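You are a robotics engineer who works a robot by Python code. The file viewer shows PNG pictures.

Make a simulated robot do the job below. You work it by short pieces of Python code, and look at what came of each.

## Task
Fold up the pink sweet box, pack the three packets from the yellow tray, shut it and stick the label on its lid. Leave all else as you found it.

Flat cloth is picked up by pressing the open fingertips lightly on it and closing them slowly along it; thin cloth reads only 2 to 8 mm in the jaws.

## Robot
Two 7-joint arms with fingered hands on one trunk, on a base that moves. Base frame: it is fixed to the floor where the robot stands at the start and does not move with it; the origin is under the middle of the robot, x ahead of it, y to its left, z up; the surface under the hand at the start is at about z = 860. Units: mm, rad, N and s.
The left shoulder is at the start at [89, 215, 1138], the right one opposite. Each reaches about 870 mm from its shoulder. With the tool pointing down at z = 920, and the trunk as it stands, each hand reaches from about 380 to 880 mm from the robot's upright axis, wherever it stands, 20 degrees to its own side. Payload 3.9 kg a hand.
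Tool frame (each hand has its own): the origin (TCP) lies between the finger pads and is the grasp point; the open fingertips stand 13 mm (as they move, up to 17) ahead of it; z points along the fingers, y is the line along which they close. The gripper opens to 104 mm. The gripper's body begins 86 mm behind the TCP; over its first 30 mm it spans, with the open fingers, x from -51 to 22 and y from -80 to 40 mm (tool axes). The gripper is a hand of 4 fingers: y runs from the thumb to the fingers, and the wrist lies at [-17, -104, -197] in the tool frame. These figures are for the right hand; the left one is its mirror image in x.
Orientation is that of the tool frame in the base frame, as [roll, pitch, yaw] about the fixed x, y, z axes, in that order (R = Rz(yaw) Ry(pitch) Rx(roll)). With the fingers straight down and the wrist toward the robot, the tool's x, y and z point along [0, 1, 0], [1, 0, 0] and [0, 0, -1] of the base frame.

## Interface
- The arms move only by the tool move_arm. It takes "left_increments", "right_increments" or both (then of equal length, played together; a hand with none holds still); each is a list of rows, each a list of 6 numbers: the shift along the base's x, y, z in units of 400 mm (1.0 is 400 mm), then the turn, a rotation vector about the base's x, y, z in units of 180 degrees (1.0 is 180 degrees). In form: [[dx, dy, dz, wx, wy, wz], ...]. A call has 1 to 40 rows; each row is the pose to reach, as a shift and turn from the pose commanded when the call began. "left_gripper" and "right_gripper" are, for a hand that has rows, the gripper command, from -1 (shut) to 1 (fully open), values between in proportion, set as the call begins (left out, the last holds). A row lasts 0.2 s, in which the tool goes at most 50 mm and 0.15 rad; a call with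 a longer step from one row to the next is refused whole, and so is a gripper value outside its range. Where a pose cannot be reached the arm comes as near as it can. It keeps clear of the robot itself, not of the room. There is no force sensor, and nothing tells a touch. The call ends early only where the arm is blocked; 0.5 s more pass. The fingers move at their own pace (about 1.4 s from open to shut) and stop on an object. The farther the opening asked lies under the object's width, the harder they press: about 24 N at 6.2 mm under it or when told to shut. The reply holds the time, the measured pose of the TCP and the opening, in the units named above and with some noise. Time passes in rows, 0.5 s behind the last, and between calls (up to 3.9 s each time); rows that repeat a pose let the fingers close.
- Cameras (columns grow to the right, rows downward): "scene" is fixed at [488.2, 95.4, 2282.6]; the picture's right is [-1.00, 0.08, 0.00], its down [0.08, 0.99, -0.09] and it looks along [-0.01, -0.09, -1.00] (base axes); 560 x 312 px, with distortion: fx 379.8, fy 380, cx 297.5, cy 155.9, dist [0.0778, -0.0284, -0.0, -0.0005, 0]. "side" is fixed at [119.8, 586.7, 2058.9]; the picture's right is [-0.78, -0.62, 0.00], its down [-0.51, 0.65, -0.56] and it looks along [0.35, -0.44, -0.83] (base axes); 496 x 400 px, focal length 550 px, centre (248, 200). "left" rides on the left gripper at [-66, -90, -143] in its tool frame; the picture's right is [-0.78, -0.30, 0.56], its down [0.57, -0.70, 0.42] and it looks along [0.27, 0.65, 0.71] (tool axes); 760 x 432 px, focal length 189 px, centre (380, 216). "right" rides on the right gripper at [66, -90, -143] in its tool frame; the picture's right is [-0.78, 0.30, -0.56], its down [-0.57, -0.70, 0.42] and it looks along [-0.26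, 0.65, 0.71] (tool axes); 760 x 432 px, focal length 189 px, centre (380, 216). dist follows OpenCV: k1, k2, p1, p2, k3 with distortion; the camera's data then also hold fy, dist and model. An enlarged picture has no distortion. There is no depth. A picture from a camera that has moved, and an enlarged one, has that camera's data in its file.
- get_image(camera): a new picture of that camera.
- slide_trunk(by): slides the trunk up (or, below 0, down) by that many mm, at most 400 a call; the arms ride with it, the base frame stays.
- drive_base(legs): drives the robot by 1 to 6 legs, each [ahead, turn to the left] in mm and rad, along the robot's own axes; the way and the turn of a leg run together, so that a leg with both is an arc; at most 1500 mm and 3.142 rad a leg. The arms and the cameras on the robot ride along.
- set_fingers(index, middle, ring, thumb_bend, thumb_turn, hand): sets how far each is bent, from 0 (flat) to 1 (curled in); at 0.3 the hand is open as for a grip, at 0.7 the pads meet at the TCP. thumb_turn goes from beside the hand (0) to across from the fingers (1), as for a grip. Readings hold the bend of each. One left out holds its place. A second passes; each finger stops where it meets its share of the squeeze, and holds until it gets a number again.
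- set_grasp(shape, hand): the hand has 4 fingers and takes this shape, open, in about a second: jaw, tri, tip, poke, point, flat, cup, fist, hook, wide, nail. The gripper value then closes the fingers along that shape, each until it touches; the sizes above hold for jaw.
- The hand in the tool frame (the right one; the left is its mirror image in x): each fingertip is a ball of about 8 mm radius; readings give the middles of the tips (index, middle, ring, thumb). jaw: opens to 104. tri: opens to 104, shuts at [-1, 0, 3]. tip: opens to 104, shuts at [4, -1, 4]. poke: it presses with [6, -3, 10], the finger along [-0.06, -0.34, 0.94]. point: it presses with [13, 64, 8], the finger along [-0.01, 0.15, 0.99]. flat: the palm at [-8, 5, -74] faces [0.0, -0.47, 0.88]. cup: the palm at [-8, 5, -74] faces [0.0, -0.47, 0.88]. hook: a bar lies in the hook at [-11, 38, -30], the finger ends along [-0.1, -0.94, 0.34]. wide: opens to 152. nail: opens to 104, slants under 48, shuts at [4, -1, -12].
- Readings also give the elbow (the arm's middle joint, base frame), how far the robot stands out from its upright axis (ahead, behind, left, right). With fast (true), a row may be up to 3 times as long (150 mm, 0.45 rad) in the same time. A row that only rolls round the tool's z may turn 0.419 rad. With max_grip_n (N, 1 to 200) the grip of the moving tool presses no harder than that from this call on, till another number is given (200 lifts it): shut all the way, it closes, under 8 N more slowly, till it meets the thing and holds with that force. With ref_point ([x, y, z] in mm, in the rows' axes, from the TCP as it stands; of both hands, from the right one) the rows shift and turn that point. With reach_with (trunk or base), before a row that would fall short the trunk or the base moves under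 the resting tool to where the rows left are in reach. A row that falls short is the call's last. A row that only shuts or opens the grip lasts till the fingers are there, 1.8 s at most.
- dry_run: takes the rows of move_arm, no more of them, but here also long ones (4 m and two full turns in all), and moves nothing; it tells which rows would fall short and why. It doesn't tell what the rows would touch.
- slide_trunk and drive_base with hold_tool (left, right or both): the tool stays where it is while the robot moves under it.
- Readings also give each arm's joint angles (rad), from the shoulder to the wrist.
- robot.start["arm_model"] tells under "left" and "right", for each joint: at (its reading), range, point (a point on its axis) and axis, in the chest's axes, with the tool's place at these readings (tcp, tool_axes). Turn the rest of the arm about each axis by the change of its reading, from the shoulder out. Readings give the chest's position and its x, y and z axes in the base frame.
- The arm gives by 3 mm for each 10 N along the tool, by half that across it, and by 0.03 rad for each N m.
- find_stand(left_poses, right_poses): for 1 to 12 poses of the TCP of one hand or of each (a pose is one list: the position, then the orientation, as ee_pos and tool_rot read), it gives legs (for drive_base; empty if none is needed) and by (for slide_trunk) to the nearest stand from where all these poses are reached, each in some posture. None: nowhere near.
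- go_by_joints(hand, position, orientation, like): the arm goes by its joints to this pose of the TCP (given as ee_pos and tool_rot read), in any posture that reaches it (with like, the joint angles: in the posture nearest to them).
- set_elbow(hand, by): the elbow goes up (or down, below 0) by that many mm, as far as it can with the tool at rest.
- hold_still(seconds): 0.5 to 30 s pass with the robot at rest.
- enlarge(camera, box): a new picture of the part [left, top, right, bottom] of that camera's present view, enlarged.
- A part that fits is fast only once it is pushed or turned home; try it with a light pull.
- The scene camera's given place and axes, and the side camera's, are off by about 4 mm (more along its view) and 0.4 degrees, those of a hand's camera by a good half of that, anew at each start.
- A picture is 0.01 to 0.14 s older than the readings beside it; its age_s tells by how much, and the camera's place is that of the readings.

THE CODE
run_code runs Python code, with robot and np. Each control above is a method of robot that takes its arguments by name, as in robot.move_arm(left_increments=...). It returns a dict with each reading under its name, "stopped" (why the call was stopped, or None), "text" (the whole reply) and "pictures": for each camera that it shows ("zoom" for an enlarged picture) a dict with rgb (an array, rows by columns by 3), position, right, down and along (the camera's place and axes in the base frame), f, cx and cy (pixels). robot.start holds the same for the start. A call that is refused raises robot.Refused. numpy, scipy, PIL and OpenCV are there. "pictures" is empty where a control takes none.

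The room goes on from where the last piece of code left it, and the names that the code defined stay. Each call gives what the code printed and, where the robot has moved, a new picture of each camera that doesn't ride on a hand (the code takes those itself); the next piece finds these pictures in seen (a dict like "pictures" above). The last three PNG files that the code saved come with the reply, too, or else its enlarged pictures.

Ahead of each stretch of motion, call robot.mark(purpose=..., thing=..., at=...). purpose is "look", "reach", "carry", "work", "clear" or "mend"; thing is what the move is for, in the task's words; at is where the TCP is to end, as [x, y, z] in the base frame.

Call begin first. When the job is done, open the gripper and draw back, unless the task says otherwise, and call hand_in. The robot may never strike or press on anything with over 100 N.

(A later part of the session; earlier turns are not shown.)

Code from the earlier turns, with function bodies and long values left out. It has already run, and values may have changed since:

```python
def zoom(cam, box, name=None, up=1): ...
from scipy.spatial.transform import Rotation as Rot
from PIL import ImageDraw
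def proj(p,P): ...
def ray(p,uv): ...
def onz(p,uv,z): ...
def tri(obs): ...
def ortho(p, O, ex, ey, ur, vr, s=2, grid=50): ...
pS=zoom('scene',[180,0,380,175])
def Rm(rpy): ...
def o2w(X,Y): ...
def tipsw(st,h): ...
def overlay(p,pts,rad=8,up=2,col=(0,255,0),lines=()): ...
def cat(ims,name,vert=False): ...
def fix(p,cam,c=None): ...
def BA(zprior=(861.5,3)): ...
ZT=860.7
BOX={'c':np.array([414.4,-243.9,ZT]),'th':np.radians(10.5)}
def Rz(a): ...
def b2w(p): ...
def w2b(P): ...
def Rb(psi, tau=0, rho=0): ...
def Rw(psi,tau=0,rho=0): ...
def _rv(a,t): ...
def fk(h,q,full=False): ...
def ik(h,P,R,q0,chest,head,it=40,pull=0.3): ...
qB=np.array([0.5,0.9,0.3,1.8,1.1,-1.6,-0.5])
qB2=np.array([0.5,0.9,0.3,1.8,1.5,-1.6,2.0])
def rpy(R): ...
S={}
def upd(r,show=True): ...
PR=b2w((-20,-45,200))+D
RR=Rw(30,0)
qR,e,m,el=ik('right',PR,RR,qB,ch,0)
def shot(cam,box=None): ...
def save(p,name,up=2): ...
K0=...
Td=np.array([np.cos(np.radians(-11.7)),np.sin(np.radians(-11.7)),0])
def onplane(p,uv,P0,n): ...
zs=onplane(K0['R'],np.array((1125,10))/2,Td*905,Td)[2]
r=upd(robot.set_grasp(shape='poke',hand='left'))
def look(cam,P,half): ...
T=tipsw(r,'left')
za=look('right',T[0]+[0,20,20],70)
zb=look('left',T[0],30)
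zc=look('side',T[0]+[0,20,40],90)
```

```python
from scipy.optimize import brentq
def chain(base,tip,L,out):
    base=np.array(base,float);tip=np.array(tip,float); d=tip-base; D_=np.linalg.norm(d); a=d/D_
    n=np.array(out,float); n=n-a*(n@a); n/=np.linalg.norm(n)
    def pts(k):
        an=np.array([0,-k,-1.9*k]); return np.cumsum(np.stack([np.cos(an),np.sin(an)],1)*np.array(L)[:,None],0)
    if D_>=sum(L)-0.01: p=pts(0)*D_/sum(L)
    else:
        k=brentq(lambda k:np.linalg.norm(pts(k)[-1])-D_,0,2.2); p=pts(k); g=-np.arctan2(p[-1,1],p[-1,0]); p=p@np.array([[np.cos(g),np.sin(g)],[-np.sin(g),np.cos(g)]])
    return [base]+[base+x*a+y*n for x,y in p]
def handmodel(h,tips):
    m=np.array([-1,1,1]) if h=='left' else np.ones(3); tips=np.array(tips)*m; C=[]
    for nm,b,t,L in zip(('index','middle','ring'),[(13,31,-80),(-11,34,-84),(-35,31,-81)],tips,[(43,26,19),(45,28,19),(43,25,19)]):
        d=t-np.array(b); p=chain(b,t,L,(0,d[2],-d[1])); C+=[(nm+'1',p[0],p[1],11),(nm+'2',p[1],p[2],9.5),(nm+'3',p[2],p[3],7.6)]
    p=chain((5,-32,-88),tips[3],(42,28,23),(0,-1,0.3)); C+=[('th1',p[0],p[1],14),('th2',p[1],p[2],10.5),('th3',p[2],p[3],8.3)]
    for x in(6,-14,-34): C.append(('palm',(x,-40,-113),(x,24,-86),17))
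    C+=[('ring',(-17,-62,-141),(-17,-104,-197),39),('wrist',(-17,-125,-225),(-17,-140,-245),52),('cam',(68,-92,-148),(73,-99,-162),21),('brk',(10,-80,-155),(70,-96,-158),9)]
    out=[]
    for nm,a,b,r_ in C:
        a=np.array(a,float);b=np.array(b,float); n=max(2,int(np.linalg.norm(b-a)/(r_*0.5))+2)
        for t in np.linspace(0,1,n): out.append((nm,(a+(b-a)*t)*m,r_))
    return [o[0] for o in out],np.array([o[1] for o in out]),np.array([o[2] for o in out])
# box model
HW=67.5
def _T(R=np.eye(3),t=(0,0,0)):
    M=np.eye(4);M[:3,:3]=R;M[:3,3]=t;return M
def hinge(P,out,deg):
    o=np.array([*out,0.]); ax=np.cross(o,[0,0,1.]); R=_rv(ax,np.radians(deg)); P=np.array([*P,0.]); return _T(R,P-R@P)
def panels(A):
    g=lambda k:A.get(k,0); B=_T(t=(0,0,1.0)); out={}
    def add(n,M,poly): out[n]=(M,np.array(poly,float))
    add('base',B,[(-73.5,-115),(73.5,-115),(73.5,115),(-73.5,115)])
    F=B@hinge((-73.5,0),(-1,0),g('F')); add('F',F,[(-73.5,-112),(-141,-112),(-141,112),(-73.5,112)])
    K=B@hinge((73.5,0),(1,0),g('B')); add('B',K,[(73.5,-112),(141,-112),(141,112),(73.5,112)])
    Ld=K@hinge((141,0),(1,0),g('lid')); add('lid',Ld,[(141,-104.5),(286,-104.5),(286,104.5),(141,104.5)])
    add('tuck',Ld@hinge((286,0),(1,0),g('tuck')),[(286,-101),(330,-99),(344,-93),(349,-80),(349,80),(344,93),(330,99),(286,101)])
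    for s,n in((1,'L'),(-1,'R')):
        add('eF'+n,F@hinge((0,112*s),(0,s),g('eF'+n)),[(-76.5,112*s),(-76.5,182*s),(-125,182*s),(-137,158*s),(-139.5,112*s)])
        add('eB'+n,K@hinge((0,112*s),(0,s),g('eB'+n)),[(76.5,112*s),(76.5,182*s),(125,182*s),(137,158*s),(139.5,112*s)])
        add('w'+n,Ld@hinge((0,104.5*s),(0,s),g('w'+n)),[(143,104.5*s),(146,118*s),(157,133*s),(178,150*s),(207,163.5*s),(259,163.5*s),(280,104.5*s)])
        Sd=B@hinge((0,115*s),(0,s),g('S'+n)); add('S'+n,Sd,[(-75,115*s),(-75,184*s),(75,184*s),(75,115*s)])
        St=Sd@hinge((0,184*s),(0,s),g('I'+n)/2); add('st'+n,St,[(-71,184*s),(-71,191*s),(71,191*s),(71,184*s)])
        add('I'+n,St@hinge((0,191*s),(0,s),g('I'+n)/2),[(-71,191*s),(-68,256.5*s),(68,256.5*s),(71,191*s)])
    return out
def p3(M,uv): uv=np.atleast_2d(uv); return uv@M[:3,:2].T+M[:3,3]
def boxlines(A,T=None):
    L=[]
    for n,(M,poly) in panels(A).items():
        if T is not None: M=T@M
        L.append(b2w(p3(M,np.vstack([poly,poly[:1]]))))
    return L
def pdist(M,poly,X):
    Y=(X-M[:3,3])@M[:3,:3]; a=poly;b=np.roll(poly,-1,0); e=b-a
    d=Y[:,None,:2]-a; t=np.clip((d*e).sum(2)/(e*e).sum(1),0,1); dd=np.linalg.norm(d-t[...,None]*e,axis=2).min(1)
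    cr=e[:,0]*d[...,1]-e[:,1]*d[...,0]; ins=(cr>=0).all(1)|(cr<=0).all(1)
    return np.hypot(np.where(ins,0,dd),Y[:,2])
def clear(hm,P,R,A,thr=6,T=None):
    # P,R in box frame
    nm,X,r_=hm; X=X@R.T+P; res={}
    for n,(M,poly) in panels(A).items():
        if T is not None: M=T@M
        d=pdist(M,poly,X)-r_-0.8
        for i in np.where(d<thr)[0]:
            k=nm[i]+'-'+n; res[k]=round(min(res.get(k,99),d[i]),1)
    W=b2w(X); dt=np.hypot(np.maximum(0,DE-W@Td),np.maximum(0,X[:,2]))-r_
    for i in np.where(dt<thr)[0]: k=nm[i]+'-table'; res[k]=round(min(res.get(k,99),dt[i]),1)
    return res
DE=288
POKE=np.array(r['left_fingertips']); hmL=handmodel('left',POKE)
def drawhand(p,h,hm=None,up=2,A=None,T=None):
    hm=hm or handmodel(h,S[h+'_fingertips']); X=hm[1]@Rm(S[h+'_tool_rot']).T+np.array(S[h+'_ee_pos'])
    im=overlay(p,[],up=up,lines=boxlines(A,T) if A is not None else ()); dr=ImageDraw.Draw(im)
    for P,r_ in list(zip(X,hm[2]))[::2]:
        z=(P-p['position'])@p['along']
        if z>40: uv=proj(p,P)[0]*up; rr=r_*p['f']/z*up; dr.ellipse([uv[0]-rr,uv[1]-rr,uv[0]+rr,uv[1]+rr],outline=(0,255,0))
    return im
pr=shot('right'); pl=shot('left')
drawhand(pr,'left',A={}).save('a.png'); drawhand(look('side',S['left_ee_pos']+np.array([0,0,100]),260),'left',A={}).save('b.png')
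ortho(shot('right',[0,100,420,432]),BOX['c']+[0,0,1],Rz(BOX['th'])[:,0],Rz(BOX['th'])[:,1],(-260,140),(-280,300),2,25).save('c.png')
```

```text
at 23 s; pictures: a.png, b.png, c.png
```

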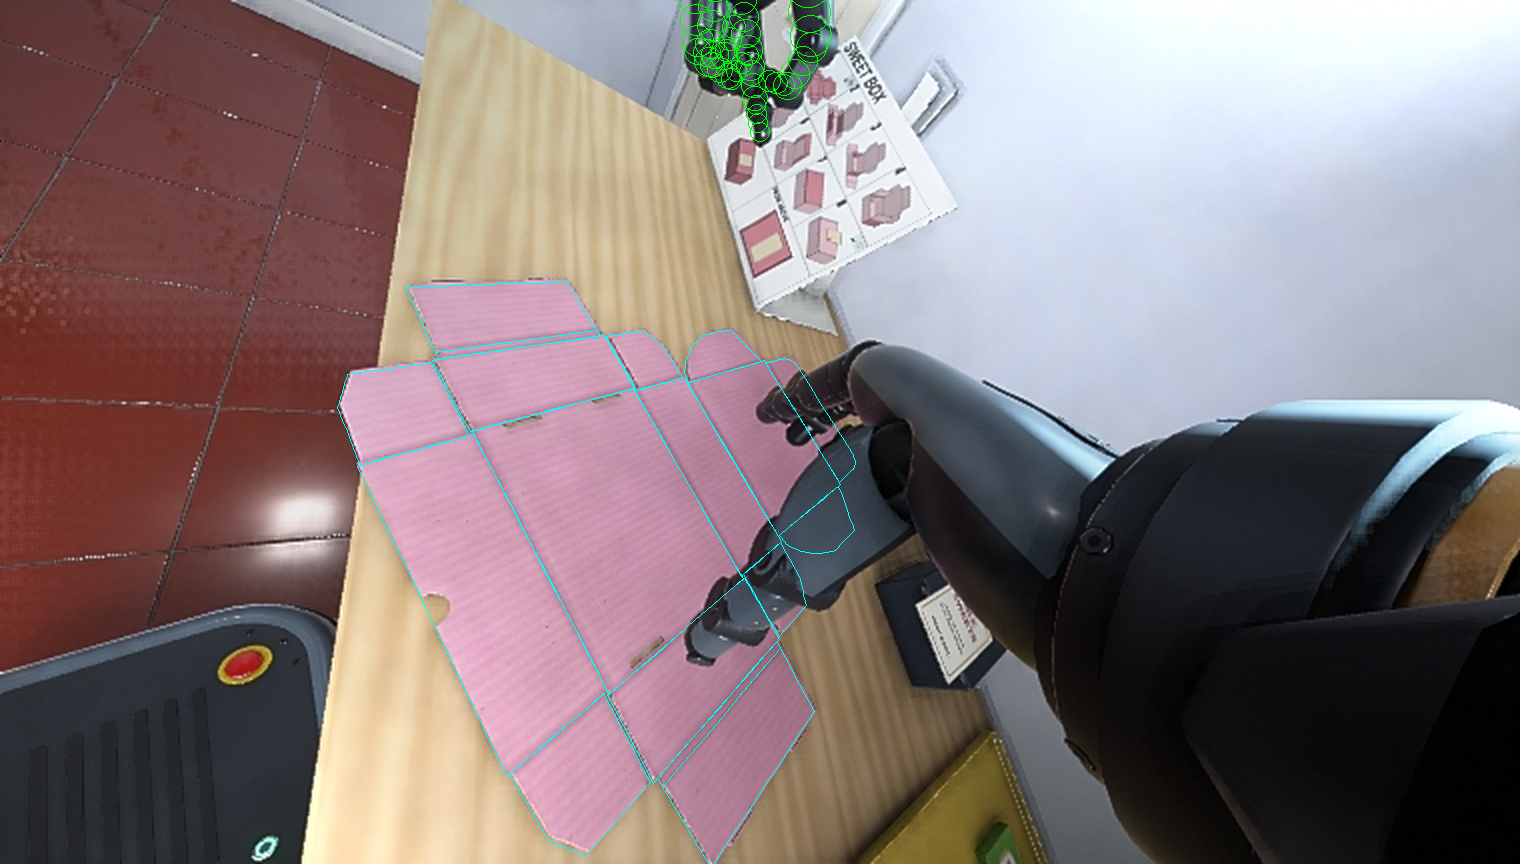

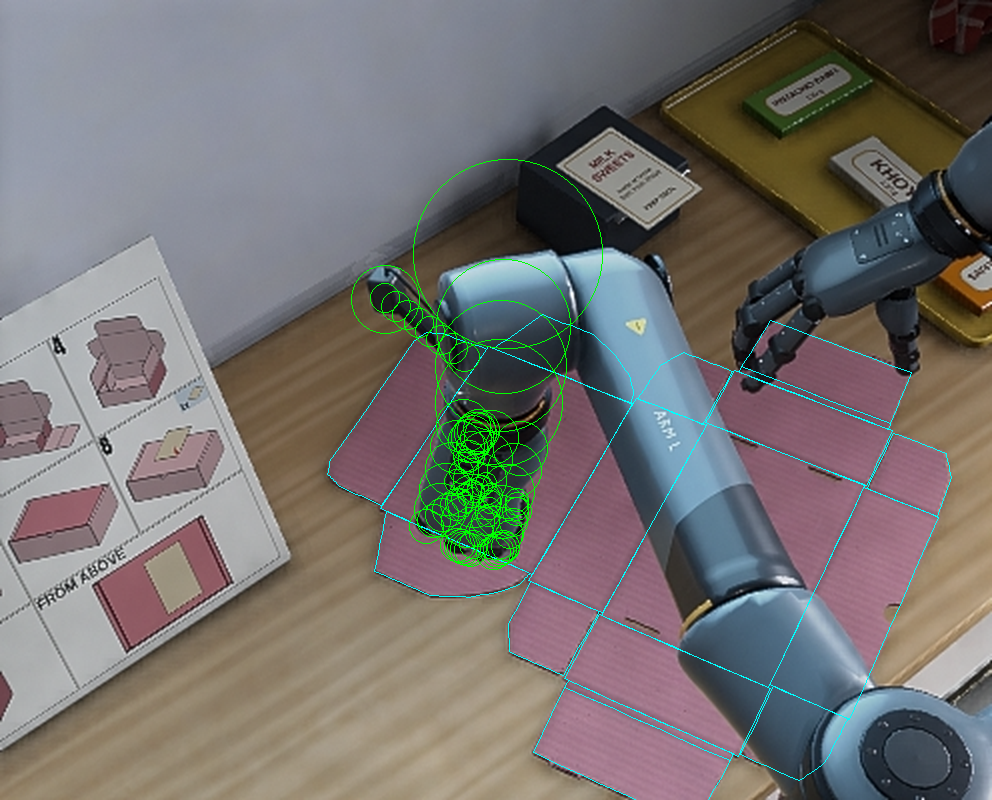

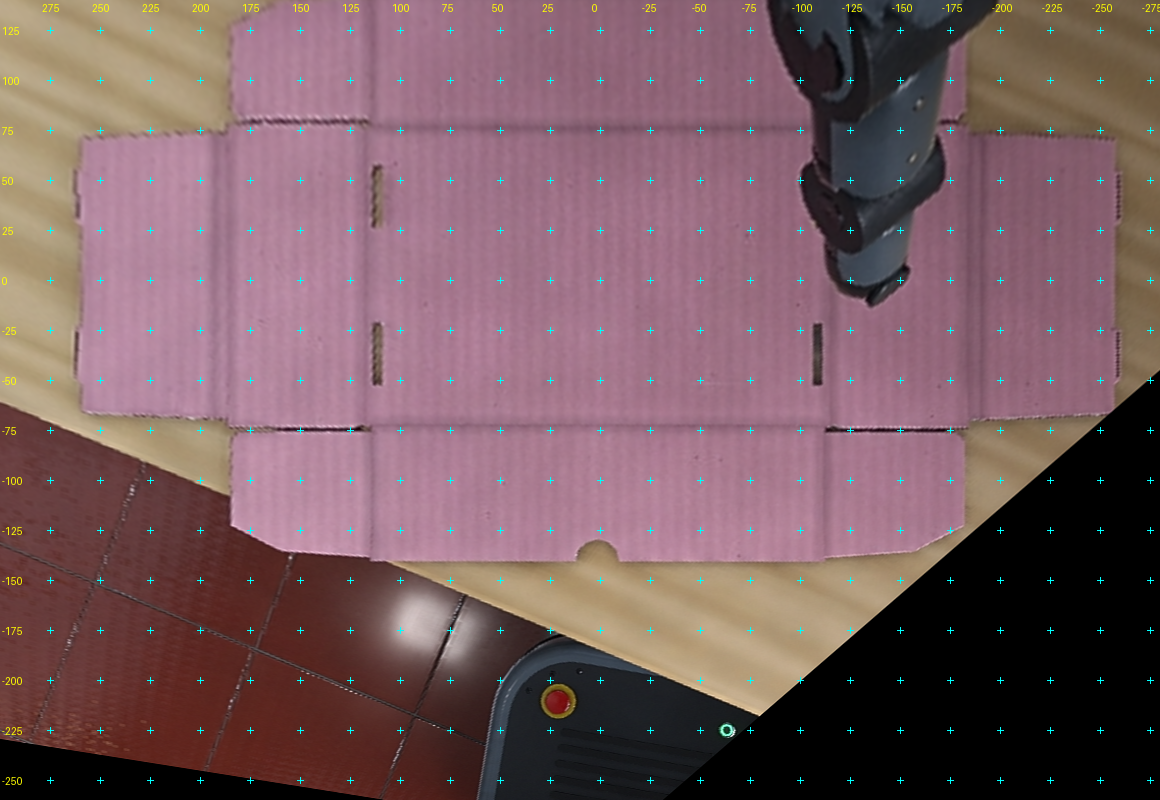

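```python
import inspect
_hm0=handmodel
def handmodel(h,tips):
    nm,X,r_=_hm0(h,tips); keep=[i for i,n in enumerate(nm) if n!='wrist']
    m=-1 if h=='left' else 1
    return [nm[i] for i in keep]+['wrist'],np.vstack([X[keep],[-17*m,-104,-197]]),np.append(r_[keep],46)
DE=285; hmL=handmodel('left',POKE)
POKER=POKE*[-1,1,1]; hmR=handmodel('right',POKER); HM={'left':hmL,'right':hmR}; TIP={'left':POKE[0],'right':POKER[0]}
def Rp(h,al,e,ga):
    m=-1 if h=='left' else 1
    ft=np.array([-0.08*m,-0.41,0.91]);ft/=np.linalg.norm(ft); pt=np.array([0,-1.,0]);pt-=ft*(pt@ft);pt/=np.linalg.norm(pt)
    al,e,ga=np.radians([al,e,ga]); f=np.array([np.cos(al)*np.cos(e),np.sin(al)*np.cos(e),-np.sin(e)]); up=np.array([0,0,1.])-f*f[2];up/=np.linalg.norm(up)
    p=_rv(f,ga)@up   # ga>0: pad turns clockwise seen along the finger (to the finger's right)
    return np.stack([f,p,np.cross(f,p)],1)@np.stack([ft,pt,np.cross(ft,pt)],0)
def chest(): 
    ax=np.array(S['chest axes']); return np.array(S['chest position']),np.arctan2(ax[0][1],ax[0][0])
def ikb(h,P,R,q0,it=30):
    ch,hd=chest(); return ik(h,b2w(P),Rz(BOX['th'])@R,q0,ch,hd,it=it)
def armpts(h,q):
    ch,hd=chest(); t,R,J=fk(h,q); W=lambda p:ch+Rz(hd)@p
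    el=J[3][0]; f0=J[4][0]; a=-J[4][1] if h=='left' else J[4][1]; f1=f0+a*232
    sh=J[1][0]
    return np.array([W(x) for x in list(np.linspace(f0,f1,8))+list(np.linspace(f1,J[5][0],3))+[el]+list(np.linspace(sh,el,4))])
def evalpath(h,items,q0,hm=None,verbose=True,thr=3):
    hm=hm or HM[h]; q=np.array(q0); out=[]
    for P,R,A in items:
        q,e,m,el=ikb(h,P,R,q); c=clear(hm,P,R,A,thr) if A is not None else {}
        out.append((e,m,c,q.copy()))
        if verbose: print(np.round(P),f'err {e:.0f} m {m:.2f}',q.round(2),el.round(),c)
    return out
def arcF(phi,r=52,v=85,off=8.3):
    p=np.radians(phi); return np.array([-73.5-r*np.cos(p)-off*np.sin(p),v,1+r*np.sin(p)-off*np.cos(p)])
c_old=BOX['c'].copy(); BOX['c']=c_old-42*Td
qL=np.array(S['left_joint angles']);qR=np.array(S['right_joint angles'])
for al in(-35,-50,-65):
  for e in(15,30):
    for ga in(0,45,90,135,180):
        R=Rp('left',al,e,ga); its=[(arcF(ph)-R@TIP['left'],R,{'F':ph+3}) for ph in(20,60,90,125)]; its.insert(0,(arcF(0)+[0,0,-14]-R@TIP['left'],R,{}))
        o=evalpath('left',its,qB2 if ga<90 else qB,verbose=False,thr=0)
        bad={k:v for x in o for k,v in x[2].items() if not k.startswith('index3')}
        print(al,e,ga,'err',round(max(x[0] for x in o)),'m',round(min(x[1] for x in o),2),o[0][3].round(1),bad)
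BOX['c']=c_old
```

```text
0.45 [-0.5  0.2 -0.7  1.3  0.6  1.6  0.2] {}
-35 15 180 err 0 m 0.18 [-0.4 -0.2  0.4  1.2  2.5 -1.8 -2.4] {'middle2-F': np.float64(-3.3), 'middle2-eFL': np.float64(-5.2), 'ring1-eFL': np.float64(-0.4), 'ring2-eFL': np.float64(-9.8), 'middle3-F': np.float64(-1.4), 'middle3-eFL': np.float64(-3.3), 'th1-base': np.float64(-0.7), 'th1-F': np.float64(-0.7), 'th1-SL': np.float64(-0.1), 'th1-table': np.float64(-7.7), 'th2-table': np.float64(-4.2)}
-35 30 0 err 0 m 0.01 [-0.7 -0.3 -0.6  2.1 -0.6 -1.7  2.9] {'index2-F': np.float64(-2.7), 'th2-F': np.float64(-0.3), 'th3-F': np.float64(-6.0), 'th3-eFL': np.float64(-3.0)}
-35 30 45 err 0 m 0.0 [-0.9 -0.2 -0.7  1.9 -1.4 -1.2  3. ] {'index2-F': np.float64(-2.8), 'th2-F': np.float64(-1.7), 'th3-F': np.float64(-2.1)}
-35 30 90 err 0 m 0.29 [-0.8  0.1 -0.8  2.   1.3  1.1 -0.2] {'index2-F': np.float64(-2.9)}
-35 30 135 err 0 m 0.46 [-0.7  0.1 -0.7  1.6  0.5  1.2  0.1] {'index2-F': np.float64(-2.9), 'middle1-eFL': np.float64(-2.9), 'middle2-eFL': np.float64(-1.4)}
-35 30 180 err 0 m 0.22 [-0.6 -0.2  0.3  1.5  2.4 -1.5 -2.3] {'index2-F': np.float64(-2.9), 'middle2-F': np.float64(-4.7), 'middle3-F': np.float64(-3.1), 'middle2-eFL': np.float64(-5.0), 'middle3-eFL': np.float64(-4.3), 'ring2-eFL': np.float64(-3.0), 'ring3-eFL': np.float64(-6.2)}
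-50 15 0 err 0 m 0.1 [-0.8 -0.1 -0.6  2.3 -0.3 -1.4  2.6] {'th2-F': np.float64(-3.2), 'th3-F': np.float64(-5.6), 'th3-eFL': np.float64(-4.3)}
-50 15 45 err 15 m 0.0 [-1.2 -0.2 -0.6  2.  -1.5 -0.5  3. ] {'th2-F': np.float64(-3.7), 'th3-F': np.float64(-4.9), 'th3-eFL': np.float64(-2.4)}
-50 15 90 err 0 m 0.29 [-0.9  0.  -0.6  1.9  0.8  0.9  0.4] {}
-50 15 135 err 0 m 0.07 [-0.6 -0.3  0.3  1.3  2.6 -1.5 -1.9] {'middle1-eFL': np.float64(-10.0), 'middle2-eFL': np.float64(-8.7), 'ring1-eFL': np.float64(-3.5), 'ring2-eFL': np.float64(-6.7), 'ring3-eFL': np.float64(-4.8)}
-50 15 180 err 0 m 0.12 [-0.3 -0.1  0.3  1.2  2.4 -1.9 -2.3] {'middle2-eFL': np.float64(-1.5), 'ring1-eFL': np.float64(-1.9), 'ring2-eFL': np.float64(-4.3), 'middle2-F': np.float64(-2.2), 'middle3-F': np.float64(-0.3), 'middle3-eFL': np.float64(-8.3), 'ring3-eFL': np.float64(-3.4), 'th1-base': np.float64(-6.7), 'th2-base': np.float64(-3.2), 'th1-F': np.float64(-5.8), 'th2-F': np.float64(-2.3), 'th1-eFL': np.float64(-6.4), 'th2-eFL': np.float64(-2.9), 'palm-eFL': np.float64(-4.1), 'th1-SL': np.float64(-7.9), 'th2-SL': np.float64(-4.4), 'palm-SL': np.float64(-6.6), 'palm-stL': np.float64(-9.4), 'palm-IL': np.float64(-9.9), 'th1-table': np.float64(-7.7), 'th2-table': np.float64(-4.2)}
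-50 30 0 err 0 m 0.03 [-0.6 -0.2 -0.6  2.2 -0.5 -1.7  2.6] {'index1-F': np.float64(-1.4), 'index2-F': np.float64(-4.9), 'th2-F': np.float64(-0.3), 'th3-F': np.float64(-1.4), 'index1-eFL': np.float64(-0.3), 'index2-eFL': np.float64(-2.3), 'th3-eFL': np.float64(-0.5)}
-50 30 45 err 0 m 0.16 [-0.9  0.  -0.8  2.  -1.2 -1.1  2.8] {'index1-F': np.float64(-1.5), 'index2-F': np.float64(-5.0), 'th2-F': np.float64(-1.7), 'th3-F': np.float64(-4.0), 'index1-eFL': np.float64(-0.4), 'index2-eFL': np.float64(-2.4), 'th3-eFL': np.float64(-0.6)}
-50 30 90 err 0 m 0.19 [-0.9  0.1 -0.7  2.   1.1  0.8 -0.1] {'index1-F': np.float64(-1.6), 'index2-F': np.float64(-5.1), 'th3-F': np.float64(-1.3), 'index1-eFL': np.float64(-0.5), 'index2-eFL': np.float64(-2.5), 'middle1-eFL': np.float64(-0.3)}
-50 30 135 err 0 m 0.5 [-0.5  0.5 -0.9  1.7  0.8  1.2  0. ] {'index1-F': np.float64(-1.5), 'index2-F': np.float64(-5.1), 'index1-eFL': np.float64(-0.4), 'index2-eFL': np.float64(-2.5), 'middle1-eFL': np.float64(-4.9), 'middle2-eFL': np.float64(-0.4), 'middle3-eFL': np.float64(-1.7), 'ring1-eFL': np.float64(-3.0), 'ring2-eFL': np.float64(-1.5)}
-50 30 180 err 0 m 0.32 [-0.5 -0.1  0.3  1.5  2.3 -1.6 -2.2] {'index1-F': np.float64(-1.4), 'index2-F': np.float64(-5.1), 'middle2-F': np.float64(-3.8), 'middle3-F': np.float64(-1.9), 'index1-eFL': np.float64(-0.3), 'index2-eFL': np.float64(-2.3), 'middle2-eFL': np.float64(-4.3), 'middle3-eFL': np.float64(-2.4), 'ring2-eFL': np.float64(-8.2), 'palm-eFL': np.float64(-0.6), 'ring3-eFL': np.float64(-6.3)}
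-65 15 0 err 0 m 0.07 [-0.7 -0.1 -0.5  2.3 -0.2 -1.5  2.4] {'th2-F': np.float64(-0.1), 'th3-F': np.float64(-2.6), 'th3-eFL': np.float64(-1.4), 'index2-F': np.float64(-1.6), 'index1-eFL': np.float64(-0.9), 'index2-eFL': np.float64(-1.7)}
-65 15 45 err 0 m 0.08 [-1.1 -0.1 -0.6  2.  -1.1 -0.4  2.6] {'th2-F': np.float64(-4.4), 'th3-F': np.float64(-4.4), 'index1-eFL': np.float64(-1.1), 'th3-eFL': np.float64(-3.7), 'index2-F': np.float64(-1.7), 'index2-eFL': np.float64(-1.8)}
-65 15 90 err 0 m 0.25 [-0.8  0.3 -0.7  1.9  1.   0.8  0.4] {'th3-F': np.float64(-2.4), 'index1-eFL': np.float64(-1.2), 'th3-eFL': np.float64(-1.3), 'index2-F': np.float64(-1.8), 'index2-eFL': np.float64(-1.9), 'middle1-eFL': np.float64(-2.9), 'middle2-eFL': np.float64(-1.4), 'ring1-eFL': np.float64(-10.4), 'ring2-eFL': np.float64(-8.9)}
-65 15 135 err 0 m 0.16 [-0.5 -0.2  0.3  1.4  2.5 -1.5 -1.7] {'index1-eFL': np.float64(-1.1), 'middle1-eFL': np.float64(-5.5), 'middle2-eFL': np.float64(-1.0), 'index2-F': np.float64(-1.9), 'index2-eFL': np.float64(-2.0), 'ring1-eFL': np.float64(-11.1), 'ring2-eFL': np.float64(-5.7), 'ring3-eFL': np.float64(-8.2), 'palm-eFL': np.float64(-4.2), 'palm-SL': np.float64(-2.1)}
-65 15 180 err 0 m 0.04 [-0.2  0.1  0.3  1.   2.4 -2.  -2.2] {'index1-eFL': np.float64(-1.0), 'middle1-eFL': np.float64(-4.2), 'middle2-eFL': np.float64(-3.2), 'ring1-eFL': np.float64(-10.1), 'ring2-eFL': np.float64(-6.0), 'palm-eFL': np.float64(-10.7), 'index2-F': np.float64(-1.9), 'middle2-F': np.float64(-2.2), 'index2-eFL': np.float64(-1.9), 'middle3-eFL': np.float64(-1.3), 'ring3-eFL': np.float64(-4.1), 'middle3-F': np.float64(-0.3), 'palm-SL': np.float64(-10.3), 'palm-stL': np.float64(-14.4), 'palm-IL': np.float64(-14.4), 'th1-base': np.float64(-5.5), 'th2-base': np.float64(-2.0), 'th1-F': np.float64(-4.1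), 'th2-F': np.float64(-3.5), 'th1-eFL': np.float64(-14.0), 'th2-eFL': np.float64(-10.5), 'th1-SL': np.float64(-9.5), 'th2-SL': np.float64(-6.0), 'ring-stL': np.float64(-0.3), 'ring-IL': np.float64(-9.4), 'th1-table': np.float64(-7.7), 'th2-table': np.float64(-4.2), 'palm-table': np.float64(-17.0), 'ring-table': np.float64(-17.9)}
-65 30 0 err 0 m 0.02 [-0.6 -0.2 -0.6  2.2 -0.4 -1.7  2.4] {'index1-F': np.float64(-2.8), 'index2-F': np.float64(-8.9), 'th2-F': np.float64(-0.3), 'th3-F': np.float64(-0.9), 'index1-eFL': np.float64(-1.2), 'index2-eFL': np.float64(-7.1), 'th3-eFL': np.float64(-7.4)}
-65 30 45 err 0 m 0.24 [-0.9  0.1 -0.7  2.1 -1.1 -0.9  2.6] {'index1-F': np.float64(-2.8), 'index2-F': np.float64(-9.0), 'th2-F': np.float64(-1.7), 'th3-F': np.float64(-4.0), 'index1-eFL': np.float64(-1.2), 'index2-eFL': np.float64(-7.2), 'th3-eFL': np.float64(-3.2)}
-65 30 90 err 0 m 0.13 [-0.9  0.3 -0.6  2.1  1.1  0.6  0. ] {'index1-F': np.float64(-2.9), 'index2-F': np.float64(-9.0), 'th3-F': np.float64(-5.4), 'index1-eFL': np.float64(-1.1), 'index2-eFL': np.float64(-7.2), 'middle1-eFL': np.float64(-3.6), 'th3-eFL': np.float64(-2.0), 'middle2-eFL': np.float64(-2.1)}
-65 30 135 err 0 m 0.21 [-0.7 -0.2  0.2  1.7  2.4 -1.2 -1.7] {'index1-F': np.float64(-3.0), 'index2-F': np.float64(-9.0), 'th3-F': np.float64(-1.1), 'index1-eFL': np.float64(-1.0), 'index2-eFL': np.float64(-7.1), 'middle1-eFL': np.float64(-4.9), 'middle2-eFL': np.float64(-2.9), 'ring1-eFL': np.float64(-7.8), 'middle3-eFL': np.float64(-2.7), 'ring2-eFL': np.float64(-7.9), 'palm-eFL': np.float64(-0.3), 'ring3-eFL': np.float64(-6.0)}
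-65 30 180 err 0 m 0.3 [-0.4  0.1  0.2  1.4  2.3 -1.7 -2. ] {'index1-F': np.float64(-3.1), 'index2-F': np.float64(-8.8), 'middle2-F': np.float64(-1.7), 'middle3-F': np.float64(-2.5), 'index1-eFL': np.float64(-0.9), 'index2-eFL': np.float64(-7.0), 'middle2-eFL': np.float64(-1.4), 'middle3-eFL': np.float64(-0.9), 'ring2-eFL': np.float64(-1.7), 'palm-eFL': np.float64(-0.1), 'ring3-eFL': np.float64(-8.1), 'th1-eFL': np.float64(-3.2), 'ring-IL': np.float64(-27.9), 'ring-table': np.float64(-5.7)}
at 23 s; pictures: none, as the robot has not moved
```

```python
def clear(hm,P,R,A,thr=6,T=None,_c=clear): return {k:float(v) for k,v in _c(hm,P,R,A,thr,T).items()}
CMD={'left':(np.array(S['left_ee_pos']),Rm(S['left_tool_rot'])),'right':(np.array(S['right_ee_pos']),Rm(S['right_tool_rot']))}
def W(P,R): return b2w(P),Rz(BOX['th'])@R
def interp(start,wps,step=40,ang=0.13,n=None):
    # wps: list of (Pw,Rw[,step]); returns poses
    out=[];P0,R0=start
    for w in wps:
        P1,R1=w[0],w[1]; s=w[2] if len(w)>2 else step
        rv=Rot.from_matrix(R1@R0.T).as_rotvec(); k=int(max(1,np.ceil(np.linalg.norm(P1-P0)/s-1e-6),np.ceil(np.linalg.norm(rv)/ang-1e-6)))
        for t in np.arange(1,k+1)/k: out.append((P0+(P1-P0)*t,Rot.from_rotvec(rv*t).as_matrix()@R0))
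        P0,R0=P1,R1
    return out
def rows(start,ps):
    P0,R0=start; return [list((P-P0)/400)+list(Rot.from_matrix(R@R0.T).as_rotvec()/np.pi) for P,R in ps]
def dry(h,wps,start=None):
    start=start or CMD[h]; ps=interp(start,wps,step=60,ang=0.25)
    if len(ps)>40: ps=[ps[int(i)] for i in np.linspace(0,len(ps)-1,40)]
    return robot.dry_run(**{h+'_increments':rows(start,ps)})['text']
c_old=BOX['c'].copy(); BOX['c']=c_old-42*Td
cp=list(S['chest position'])
for zc,dx in((1271,0),(1380,0),(1271,-50),(1350,-50)):
  S['chest position']=[cp[0]+dx,cp[1],zc]
  for al,e,ga in[(-55,15,15),(-55,15,40),(-70,10,20),(-70,10,40),(-45,20,40)]:
        R=Rp('left',al,e,ga); its=[(arcF(ph)-R@TIP['left'],R,{'F':ph+3}) for ph in(20,60,90,125)]; its.insert(0,(arcF(0)+[0,0,-10]-R@TIP['left'],R,{}))
        o=evalpath('left',its,qB2,verbose=False,thr=0)
        print(zc,dx,al,e,ga,'err',round(max(x[0] for x in o)),'m',[round(float(x[1]),2) for x in o],o[0][3].round(1),o[-1][3].round(1))
S['chest position']=cp
for al,e,ga in[(-55,15,15),(-55,15,40),(-70,10,20),(-70,10,40)]:
    R=Rp('left',al,e,ga); wp=[W(np.array([-170,150,60]),R),W(arcF(0)+[-25,25,-10]-R@TIP['left'],R)]+[W(arcF(ph)-R@TIP['left'],R) for ph in(0,30,60,90,125)]
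    print(al,e,ga,dry('left',wp))
BOX['c']=c_old
```

```text
1271 0 -55 15 15 err 0 m [0.25, 0.17, 0.12, 0.13, 0.2] [-0.9 -0.1 -0.7  2.3 -0.5 -1.1  2.6] [-0.6 -0.1 -0.6  2.3 -0.5 -1.5  2.5]
1271 0 -55 15 40 err 0 m [0.12, 0.13, 0.19, 0.26, 0.31] [-1.  -0.  -0.6  2.1 -1.1 -0.6  2.9] [-0.8 -0.1 -0.7  2.2 -0.9 -1.   2.6]
1271 0 -70 10 20 err 0 m [0.2, 0.11, 0.05, 0.06, 0.13] [-0.9  0.1 -0.6  2.3 -0.3 -1.   2.3] [-0.6 -0.  -0.5  2.4 -0.2 -1.3  2.2]
1271 0 -70 10 40 err 0 m [0.1, 0.12, 0.18, 0.16, 0.21] [-1.1 -0.  -0.6  2.1 -0.6 -0.4  2.3] [-0.8  0.1 -0.6  2.3 -0.5 -0.8  2.3]
1271 0 -45 20 40 err 0 m [0.0, 0.04, 0.14, 0.23, 0.28] [-0.9 -0.1 -0.7  2.  -1.2 -0.9  3. ] [-0.7 -0.1 -0.7  2.1 -1.  -1.2  2.7]
1380 0 -55 15 15 err 0 m [0.26, 0.29, 0.3, 0.28, 0.27] [-0.8 -0.1 -0.5  1.9 -0.5 -0.8  2.6] [-0.6 -0.1 -0.5  2.  -0.4 -1.2  2.5]
1380 0 -55 15 40 err 46 m [0.0, 0.0, 0.13, 0.23, 0.22] [-1.  -0.2 -0.4  1.7 -1.3 -0.3  3. ] [-0.8 -0.2 -0.5  1.8 -1.  -0.6  2.7]
1380 0 -70 10 20 err 0 m [0.34, 0.32, 0.35, 0.38, 0.41] [-0.8 -0.  -0.5  1.9 -0.2 -0.7  2.2] [-0.6  0.  -0.4  2.1 -0.2 -1.   2.2]
1380 0 -70 10 40 err 0 m [0.14, 0.19, 0.22, 0.3, 0.35] [-0.9 -0.3 -0.3  1.8 -0.4 -0.2  1.9] [-0.7 -0.1 -0.4  1.9 -0.5 -0.5  2.2]
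1380 0 -45 20 40 err 260 m [0.0, 0.0, 0.0, 0.04, 0.09] [-1.2 -0.4 -0.2  1.6 -1.8 -0.1  3. ] [-0.7 -0.2 -0.5  1.8 -1.1 -0.9  2.9]
1271 -50 -55 15 15 err 0 m [0.28, 0.26, 0.21, 0.24, 0.25] [-0.7 -0.1 -0.6  2.2 -0.5 -1.2  2.5] [-0.4 -0.2 -0.5  2.2 -0.4 -1.5  2.5]
1271 -50 -55 15 40 err 0 m [0.28, 0.29, 0.34, 0.32, 0.3] [-0.9 -0.1 -0.6  2.  -1.  -0.7  2.7] [-0.6 -0.1 -0.6  2.1 -0.8 -1.1  2.5]
1271 -50 -70 10 20 err 0 m [0.28, 0.19, 0.14, 0.16, 0.24] [-0.7  0.  -0.5  2.2 -0.2 -1.1  2.2] [-0.4 -0.  -0.4  2.3 -0.2 -1.4  2.2]
1271 -50 -70 10 40 err 0 m [0.28, 0.29, 0.24, 0.24, 0.3] [-0.9 -0.  -0.5  2.1 -0.5 -0.6  2.2] [-0.6  0.  -0.5  2.2 -0.4 -0.9  2.2]
1271 -50 -45 20 40 err 0 m [0.11, 0.16, 0.24, 0.26, 0.25] [-0.8 -0.1 -0.7  1.9 -1.1 -1.   2.9] [-0.5 -0.2 -0.6  2.  -0.9 -1.3  2.7]
1350 -50 -55 15 15 err 0 m [0.25, 0.27, 0.27, 0.26, 0.26] [-0.7 -0.1 -0.5  1.9 -0.5 -1.   2.6] [-0.4 -0.1 -0.4  2.  -0.4 -1.3  2.5]
1350 -50 -55 15 40 err 0 m [0.12, 0.2, 0.25, 0.25, 0.24] [-0.8 -0.2 -0.4  1.7 -1.2 -0.5  2.9] [-0.6 -0.2 -0.5  1.9 -0.9 -0.8  2.6]
1350 -50 -70 10 20 err 0 m [0.39, 0.41, 0.36, 0.37, 0.39] [-0.7 -0.  -0.4  2.  -0.2 -0.9  2.2] [-0.4 -0.  -0.4  2.1 -0.1 -1.1  2.2]
1350 -50 -70 10 40 err 0 m [0.23, 0.32, 0.37, 0.37, 0.36] [-0.8 -0.2 -0.4  1.8 -0.5 -0.3  2.2] [-0.6 -0.  -0.4  2.  -0.4 -0.7  2.2]
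1350 -50 -45 20 40 err 0 m [0.0, 0.01, 0.11, 0.17, 0.19] [-0.8 -0.4 -0.4  1.7 -1.4 -0.7  3. ] [-0.5 -0.2 -0.5  1.8 -1.  -1.   2.8]
-55 15 15 left hand would fall short: row 4, 5, 6, 7, 8, 9, 10, 11, 12, 13 (row 4: joint 4, 6 at its end (1 is at the shoulder); short by 6.0 mm and 0.017 rad; another posture of the arm reaches the last pose; with reach_with the robot looks for a place from which the rows are in reach)
left fingertips at the last pose, as now bent (base frame): [[309.0, -161.0, 909.0], [268.0, -153.0, 926.0], [250.0, -165.0, 930.0], [290.0, -135.0, 927.0]]
-55 15 40 left hand would fall short: row 5, 6, 7, 8, 9, 10, 11, 12, 13 (row 5: the arm would meet the robot's body; short by 47.0 mm and 0.087 rad; another posture of the arm reaches the last pose; with reach_with the robot looks for a place from which the rows are in reach)
left fingertips at the last pose, as now bent (base frame): [[309.0, -161.0, 909.0], [265.0, -152.0, 916.0], [246.0, -161.0, 911.0], [288.0, -138.0, 929.0]]
-70 10 20 left hand would fall short: row 5, 6, 7, 8, 9, 10, 11, 12, 13, 14 (row 5: the arm would meet the robot's body; short by 34.0 mm and 0.052 rad; another posture of the arm reaches the last pose; with reach_with the robot looks for a place from which the rows are in reach)
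left fingertips at the last pose, as now bent (base frame): [[309.0, -161.0, 909.0], [270.0, -142.0, 921.0], [249.0, -148.0, 923.0], [297.0, -130.0, 925.0]]
-70 10 40 left hand would fall short: row 5, 6, 7, 8, 9, 10, 11, 12, 13, 14 (row 5: the arm would meet the robot's body; short by 58.0 mm and 0.122 rad; another posture of the arm reaches the last pose; with reach_with the robot looks for a place from which the rows are in reach)
left fingertips at the last pose, as now bent (base frame): [[309.0, -162.0, 909.0], [269.0, -141.0, 913.0], [248.0, -145.0, 907.0], [294.0, -132.0, 926.0]]
at 23 s; pictures: scene, side
```

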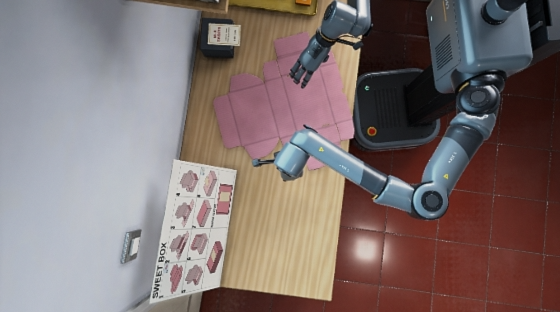

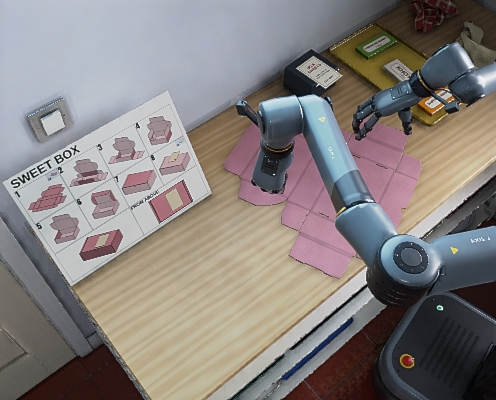

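```python
def short(t): return t.split('\n')[0][:170]
def arcB(phi,r=150,v=145,off=8.3):
    p=np.radians(phi); return np.array([73.5+r*np.cos(p)+off*np.sin(p),v,1+r*np.sin(p)-off*np.cos(p)])
c_old=BOX['c'].copy()
for dx,dz in((60,0),(100,0),(100,-70),(140,0),(140,-70)):
  BOX['c']=c_old-42*Td+[dx,0,dz]
  for al,e,ga in[(-55,15,0),(-55,15,15),(-70,15,0),(-70,10,20)]:
    R=Rp('left',al,e,ga); wp=[W(np.array([-150,190,60]),R),W(arcF(0)+[-25,25,-10]-R@TIP['left'],R)]+[W(arcF(ph)-R@TIP['left'],R) for ph in(0,30,60,90,125)]
    print(dx,dz,al,e,ga,short(dry('left',wp)))
  R=Rp('left',-90,30,0); R2=Rp('left',-150,32,0)
  print('  back',short(dry('left',[W(arcB(8)-R@TIP['left'],R),W(arcB(45)-R@TIP['left'],R),W(arcB(85)-R@TIP['left'],R),W(arcB(90,55,80)-R2@TIP['left'],R2),W(arcB(120,55,80)-R2@TIP['left'],R2)])))
BOX['c']=c_old
```

```text
60 0 -55 15 0 left hand would fall short: row 6 (row 6: the arm would meet the robot's body; short by 18.0 mm and 0.035 rad; another posture of the arm reaches the last pose; with reac
60 0 -55 15 15 left hand would fall short: row 6, 7 (row 6: the arm would meet the robot's body; short by 42.0 mm and 0.087 rad; another posture of the arm reaches the last pose; with r
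60 0 -70 15 0 every row is in reach
60 0 -70 10 20 left hand would fall short: row 5, 6, 7 (row 5: the arm would meet the robot's body; short by 5.0 mm and 0.017 rad; another posture of the arm reaches the last pose; with
  back every row is in reach
100 0 -55 15 0 every row is in reach
100 0 -55 15 15 every row is in reach
100 0 -70 15 0 every row is in reach
100 0 -70 10 20 every row is in reach
  back left hand would fall short: row 5 (row 5: the arm is stretched; short by 22.0 mm and 0.0 rad; another posture of the arm reaches the last pose; with reach_with the robot 
100 -70 -55 15 0 every row is in reach
100 -70 -55 15 15 every row is in reach
100 -70 -70 15 0 every row is in reach
100 -70 -70 10 20 every row is in reach
  back left hand would fall short: row 5, 6, 7 (row 5: the arm is stretched; short by 4.0 mm and 0.0 rad; another posture of the arm reaches the last pose; with reach_with the r
140 0 -55 15 0 every row is in reach
140 0 -55 15 15 every row is in reach
140 0 -70 15 0 every row is in reach
140 0 -70 10 20 every row is in reach
  back left hand would fall short: row 4, 5, 6 (row 4: the arm is stretched; short by 13.0 mm and 0.0 rad; another posture of the arm reaches the last pose; with reach_with the 
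140 -70 -55 15 0 every row is in reach
140 -70 -55 15 15 every row is in reach
140 -70 -70 15 0 every row is in reach
140 -70 -70 10 20 every row is in reach
  back left hand would fall short: row 5, 6, 7, 8 (row 5: the arm is stretched; short by 48.0 mm and 0.0 rad; another posture of the arm reaches the last pose; with reach_with t
at 23 s; pictures: scene, side
```

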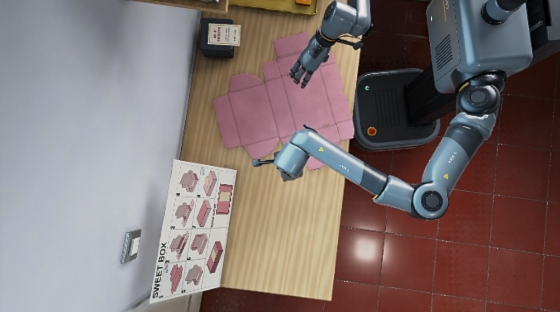

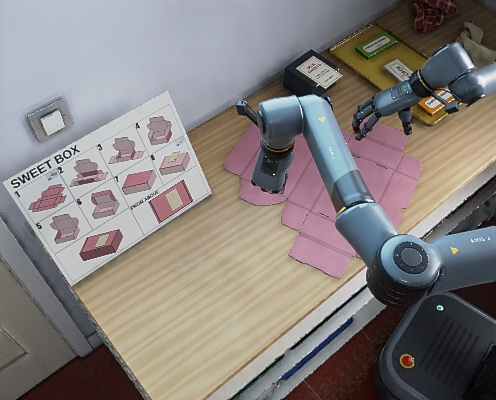

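```python
Tl=np.array([-Td[1],Td[0],0])
c0=BOX['c'].copy(); th0=BOX['th']
c1=Td*(DE+38)+Tl*(-210)+[0,0,ZT]; th1=np.radians(-11.8)
def arcS(phi,s=1,r=120,u=-52,off=8.3):
    p=np.radians(phi); return np.array([u,s*(115+r*np.cos(p)+off*np.sin(p)),1+r*np.sin(p)-off*np.cos(p)])
def TP(h,tip,R): return W(np.array(tip,float)-R@TIP[h],R)
for X in(100,125,150):
    BOX['c']=c1+[X,0,0]; BOX['th']=th1; print('X',X)
    R=Rp('left',-90,20,20); R2=Rp('left',-150,30,0); h='left'
    print('  back',short(dry(h,[TP(h,arcB(8,140),R),TP(h,arcB(45,140),R),TP(h,arcB(85,140),R),TP(h,arcB(90,55,80),R2),TP(h,arcB(120,55,80),R2)])))
    Rf=Rp(h,-55,15,0)
    print('  front',short(dry(h,[TP(h,(-150,190,60),Rf),TP(h,arcF(0)+[-25,25,-10],Rf)]+[TP(h,arcF(ph),Rf) for ph in(0,30,60,90,125)])))
    for h,s in(('left',1),('right',-1)):
        R=Rp(h,-90*s,15,10*s)
        print('  side',h,short(dry(h,[TP(h,(0,200*s,150),R),TP(h,(-52,275*s,-12),R)]+[TP(h,arcS(ph,s),R) for ph in(0,30,60,90)]+[TP(h,(-30,60*s,90),R)])))
    print('  hold',short(dry('right',[W(np.array([-25,-20,12]),Rb(0,0)),W(np.array([-25,-20,15]),Rb(0,15))])))
BOX['c']=c0;BOX['th']=th0
```

```text
X 100
  back every row is in reach
  front every row is in reach
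  side left every row is in reach
  side right right hand would fall short: row 10, 19, 20, 21, 22 (row 10: joint 4, 6 at its end (1 is at the shoulder); short by 10.0 mm and 0.122 rad; another posture of the arm reac
  hold every row is in reach
X 125
  back every row is in reach
  front every row is in reach
  side left every row is in reach
  side right every row is in reach
  hold every row is in reach
X 150
  back every row is in reach
  front every row is in reach
  side left every row is in reach
  side right every row is in reach
  hold every row is in reach
at 23 s; pictures: scene, side
```

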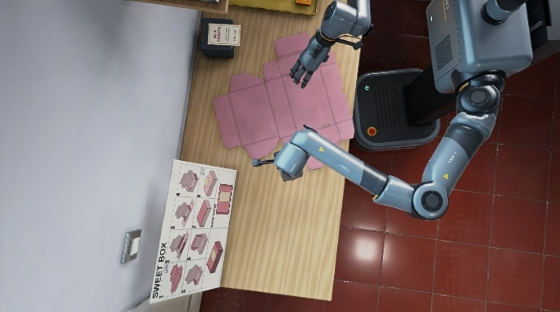

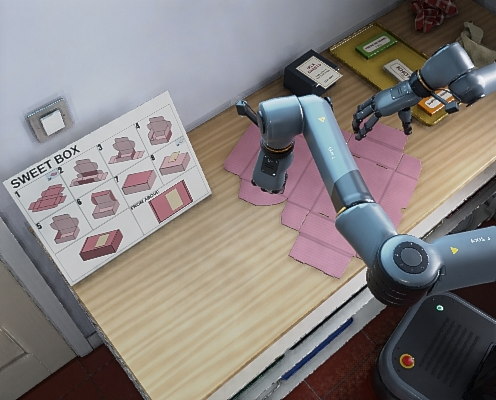

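```python
def sync(*hs):
    for h in hs or('left','right'): CMD[h]=(np.array(S[h+'_ee_pos'],float),Rm(S[h+'_tool_rot']))
def resample(start,ps,n):
    ps=[start]+ps; out=[]
    for t in np.linspace(0,len(ps)-1,n+1)[1:]:
        i=min(int(t),len(ps)-2);f=t-i; (P0,R0),(P1,R1)=ps[i],ps[i+1]
        out.append((P0+(P1-P0)*f,Rot.from_rotvec(Rot.from_matrix(R1@R0.T).as_rotvec()*f).as_matrix()@R0))
    return out
def gcmd(gap): return float(np.clip(gap/104*2-1,-1,1))
def report(h):
    P,R=CMD[h]; e=(np.array(S[h+'_ee_pos'])-P)@Rz(BOX['th']); a=np.degrees(Rot.from_matrix(Rm(S[h+'_tool_rot'])@R.T).as_rotvec())@Rz(BOX['th'])
    print(h,'tcp',w2b(S[h+'_ee_pos']).round(1),'err',e.round(1),a.round(1),'gap',S[h+'_finger_gap'],'tips',w2b(tipsw(S,h)).round(1).tolist(),'q',np.round(S[h+'_joint angles'],2))
def go(left=None,right=None,lg=None,rg=None,step=40,ang=0.13,hold=0,check=True,**kw):
    ps={h:interp(CMD[h],w,step,ang) for h,w in(('left',left),('right',right)) if w is not None}
    n=max(len(p) for p in ps.values())
    ps={h:(resample(CMD[h],p,n) if len(p)!=n else p)+[p[-1]]*hold for h,p in ps.items()}; n+=hold
    if check:
        for h in ps:
            pp=ps[h] if n<=40 else [ps[h][int(i)] for i in np.linspace(0,n-1,40)]
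            t=robot.dry_run(**{h+'_increments':rows(CMD[h],pp)})['text']
            if 'fall short' in t: raise RuntimeError(t)
    for i in range(0,n,40):
        a={h+'_increments':rows(CMD[h],p[i:i+40]) for h,p in ps.items()}
        if i==0:
            if lg is not None:a['left_gripper']=gcmd(lg)
            if rg is not None:a['right_gripper']=gcmd(rg)
        r=robot.move_arm(**a,**kw); upd(r,False)
        for h,p in ps.items(): CMD[h]=p[i:i+40][-1]
        if r['stopped']: print('STOPPED',r['stopped'],r['text']); break
    print('t',S['t'],'rows',n)
    for h in ps: report(h)
    return r
def B(p,R,step=None):
    w=W(np.array(p,float),R); return w if step is None else (*w,step)
robot.mark(purpose='reach',thing='pink sweet box',at=b2w((-24,-20,14)).round().tolist())
r=upd(robot.drive_base(legs=[[-145,0]])); sync(); print(r['robot x, y, heading'])
r=go(right=[B((-24,-20,60),Rb(0)),B((-24,-20,26),Rb(0),20)],rg=62)
print(r['text']); print(r.keys())
```

```text
t 24.6
left box [  1.2 227.2 229.4] gap 0.0 q [ 1.21  1.3  -1.09  1.68  1.65 -1.57  2.4 ] elb [  25.  141. 1302.]
right box [-165.6  -20.2  199.3] gap 103.6 q [ 0.74  0.68 -0.82  2.24  0.72 -1.44  0.64] elb [  51. -669. 1121.]
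[-236.2, -309.4, 0.01]
t 26.5 rows 7
right tcp [-26.1 -23.3  28.4] err [-2.1 -3.3  2.4] [-0.1  0.   0.1] gap 62.5 tips [[13.5, -13.7, 24.2], [13.1, -34.6, 24.4], [12.9, -55.6, 28.4], [-65.4, -24.3, 25.0]] q [ 0.77  0.33 -1.03  1.42  0.29 -1.16  1.01]
t: 26.5
left_ee_pos: [374.5, -20.1, 1089.9]
left_tool_rot: [-2.478, -0.001, -2.95]
left_finger_gap: 0.0
left_shape: poke
left_bend: [0.75, 0.93, 0.95, 1.0, 0.86]
left_fingertips: [[-6.0, -12.3, -3.4], [11.1, -4.1, -46.0], [30.2, -6.5, -54.3], [-16.8, -2.3, -35.1]]
left_joint angles: [1.21, 1.295, -1.087, 1.682, 1.649, -1.573, 2.402]
left_elbow: [23.7, 143.4, 1305.8]
right_ee_pos: [393.0, -271.6, 889.1]
right_tool_rot: [-3.141, 0.001, 1.755]
right_finger_gap: 62.5
right_shape: jaw
right_bend: [0.46, 0.46, 0.46, 0.46, 0.99]
right_fingertips: [[9.6, 39.6, 4.2], [-11.3, 39.2, 4.0], [-32.3, 39.0, 0.0], [-0.9, -39.3, 3.4]]
right_joint angles: [0.773, 0.33, -1.033, 1.421, 0.291, -1.157, 1.014]
right_elbow: [66.4, -567.9, 1084.2]
right joints allow a turn about the tool's z of: [1.396, -1.571]
trunk travel left (down, up): [-723.0, 217.0]
robot x, y, heading: [-236.2, -309.4, 0.01]
stands out: [702.0, 240.0, 521.0, 336.0]
chest position: [-234.9, -309.5, 1272.0]
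chest axes: [[1.0, 0.0089, -0.0005], [-0.0089, 1.0, -0.0003], [0.0005, 0.0003, 1.0]]
dict_keys(['stopped', 'text', 't', 'left_ee_pos', 'left_tool_rot', 'left_finger_gap', 'left_shape', 'left_bend', 'left_fingertips', 'left_joint angles', 'left_elbow', 'right_ee_pos', 'right_tool_rot', 'right_finger_gap', 'right_shape', 'right_bend', 'right_fingertips', 'right_joint angles', 'right_elbow', "right joints allow a turn about the tool's z of", 'trunk travel left (down, up)', 'robot x, y, heading', 'stands out', 'chest position', 'chest axes', 'pictures'])
at 27 s; pictures: scene, side
```

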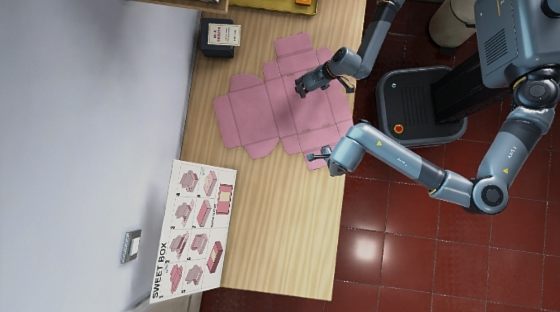

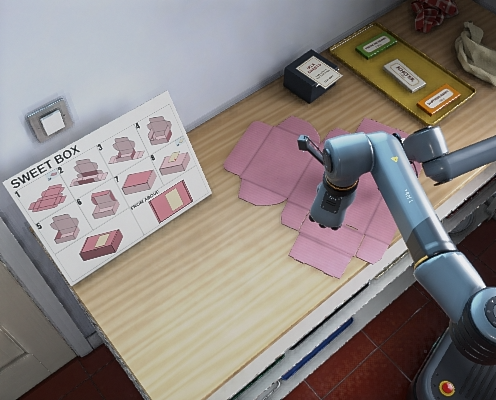

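```python
def read():
    r=robot.get_image(camera='right'); upd(r,False); return r
r=read(); print(r['text'][:200]); report('right'); report('left'); print(S['left_fingertips'])
p=shot('right'); overlay(p,tipsw(S,'right'),lines=boxlines({})).save('a.png')
def borth(p,ur,vr,w=1.6,s=2,grid=25): return ortho(p,BOX['c']+[0,0,w],Rz(BOX['th'])[:,0],Rz(BOX['th'])[:,1],ur,vr,s,grid)
borth(shot('right',[0,0,420,300]),(-160,160),(-50,280),s=3).save('b.png')
```

```text
taken
right tcp [-26.1 -23.3  28.4] err [-2.1 -3.3  2.4] [-0.1  0.   0.1] gap 62.5 tips [[13.5, -13.7, 24.2], [13.1, -34.6, 24.4], [12.9, -55.6, 28.4], [-65.4, -24.3, 25.0]] q [ 0.77  0.33 -1.03  1.42  0.29 -1.16  1.01]
left tcp [  1.6 227.3 229.2] err [ 0.3  0.1 -0.2] [-0.   0.1 -0.1] gap 0.0 tips [[7.6, 219.8, 239.4], [-9.7, 252.3, 268.0], [-28.8, 255.4, 276.0], [18.2, 247.3, 258.3]] q [ 1.21  1.3  -1.09  1.68  1.65 -1.57  2.4 ]
[[-6.0, -12.3, -3.4], [11.1, -4.1, -46.0], [30.2, -6.5, -54.3], [-16.8, -2.3, -35.1]]
at 27 s; pictures: a.png, b.png
```

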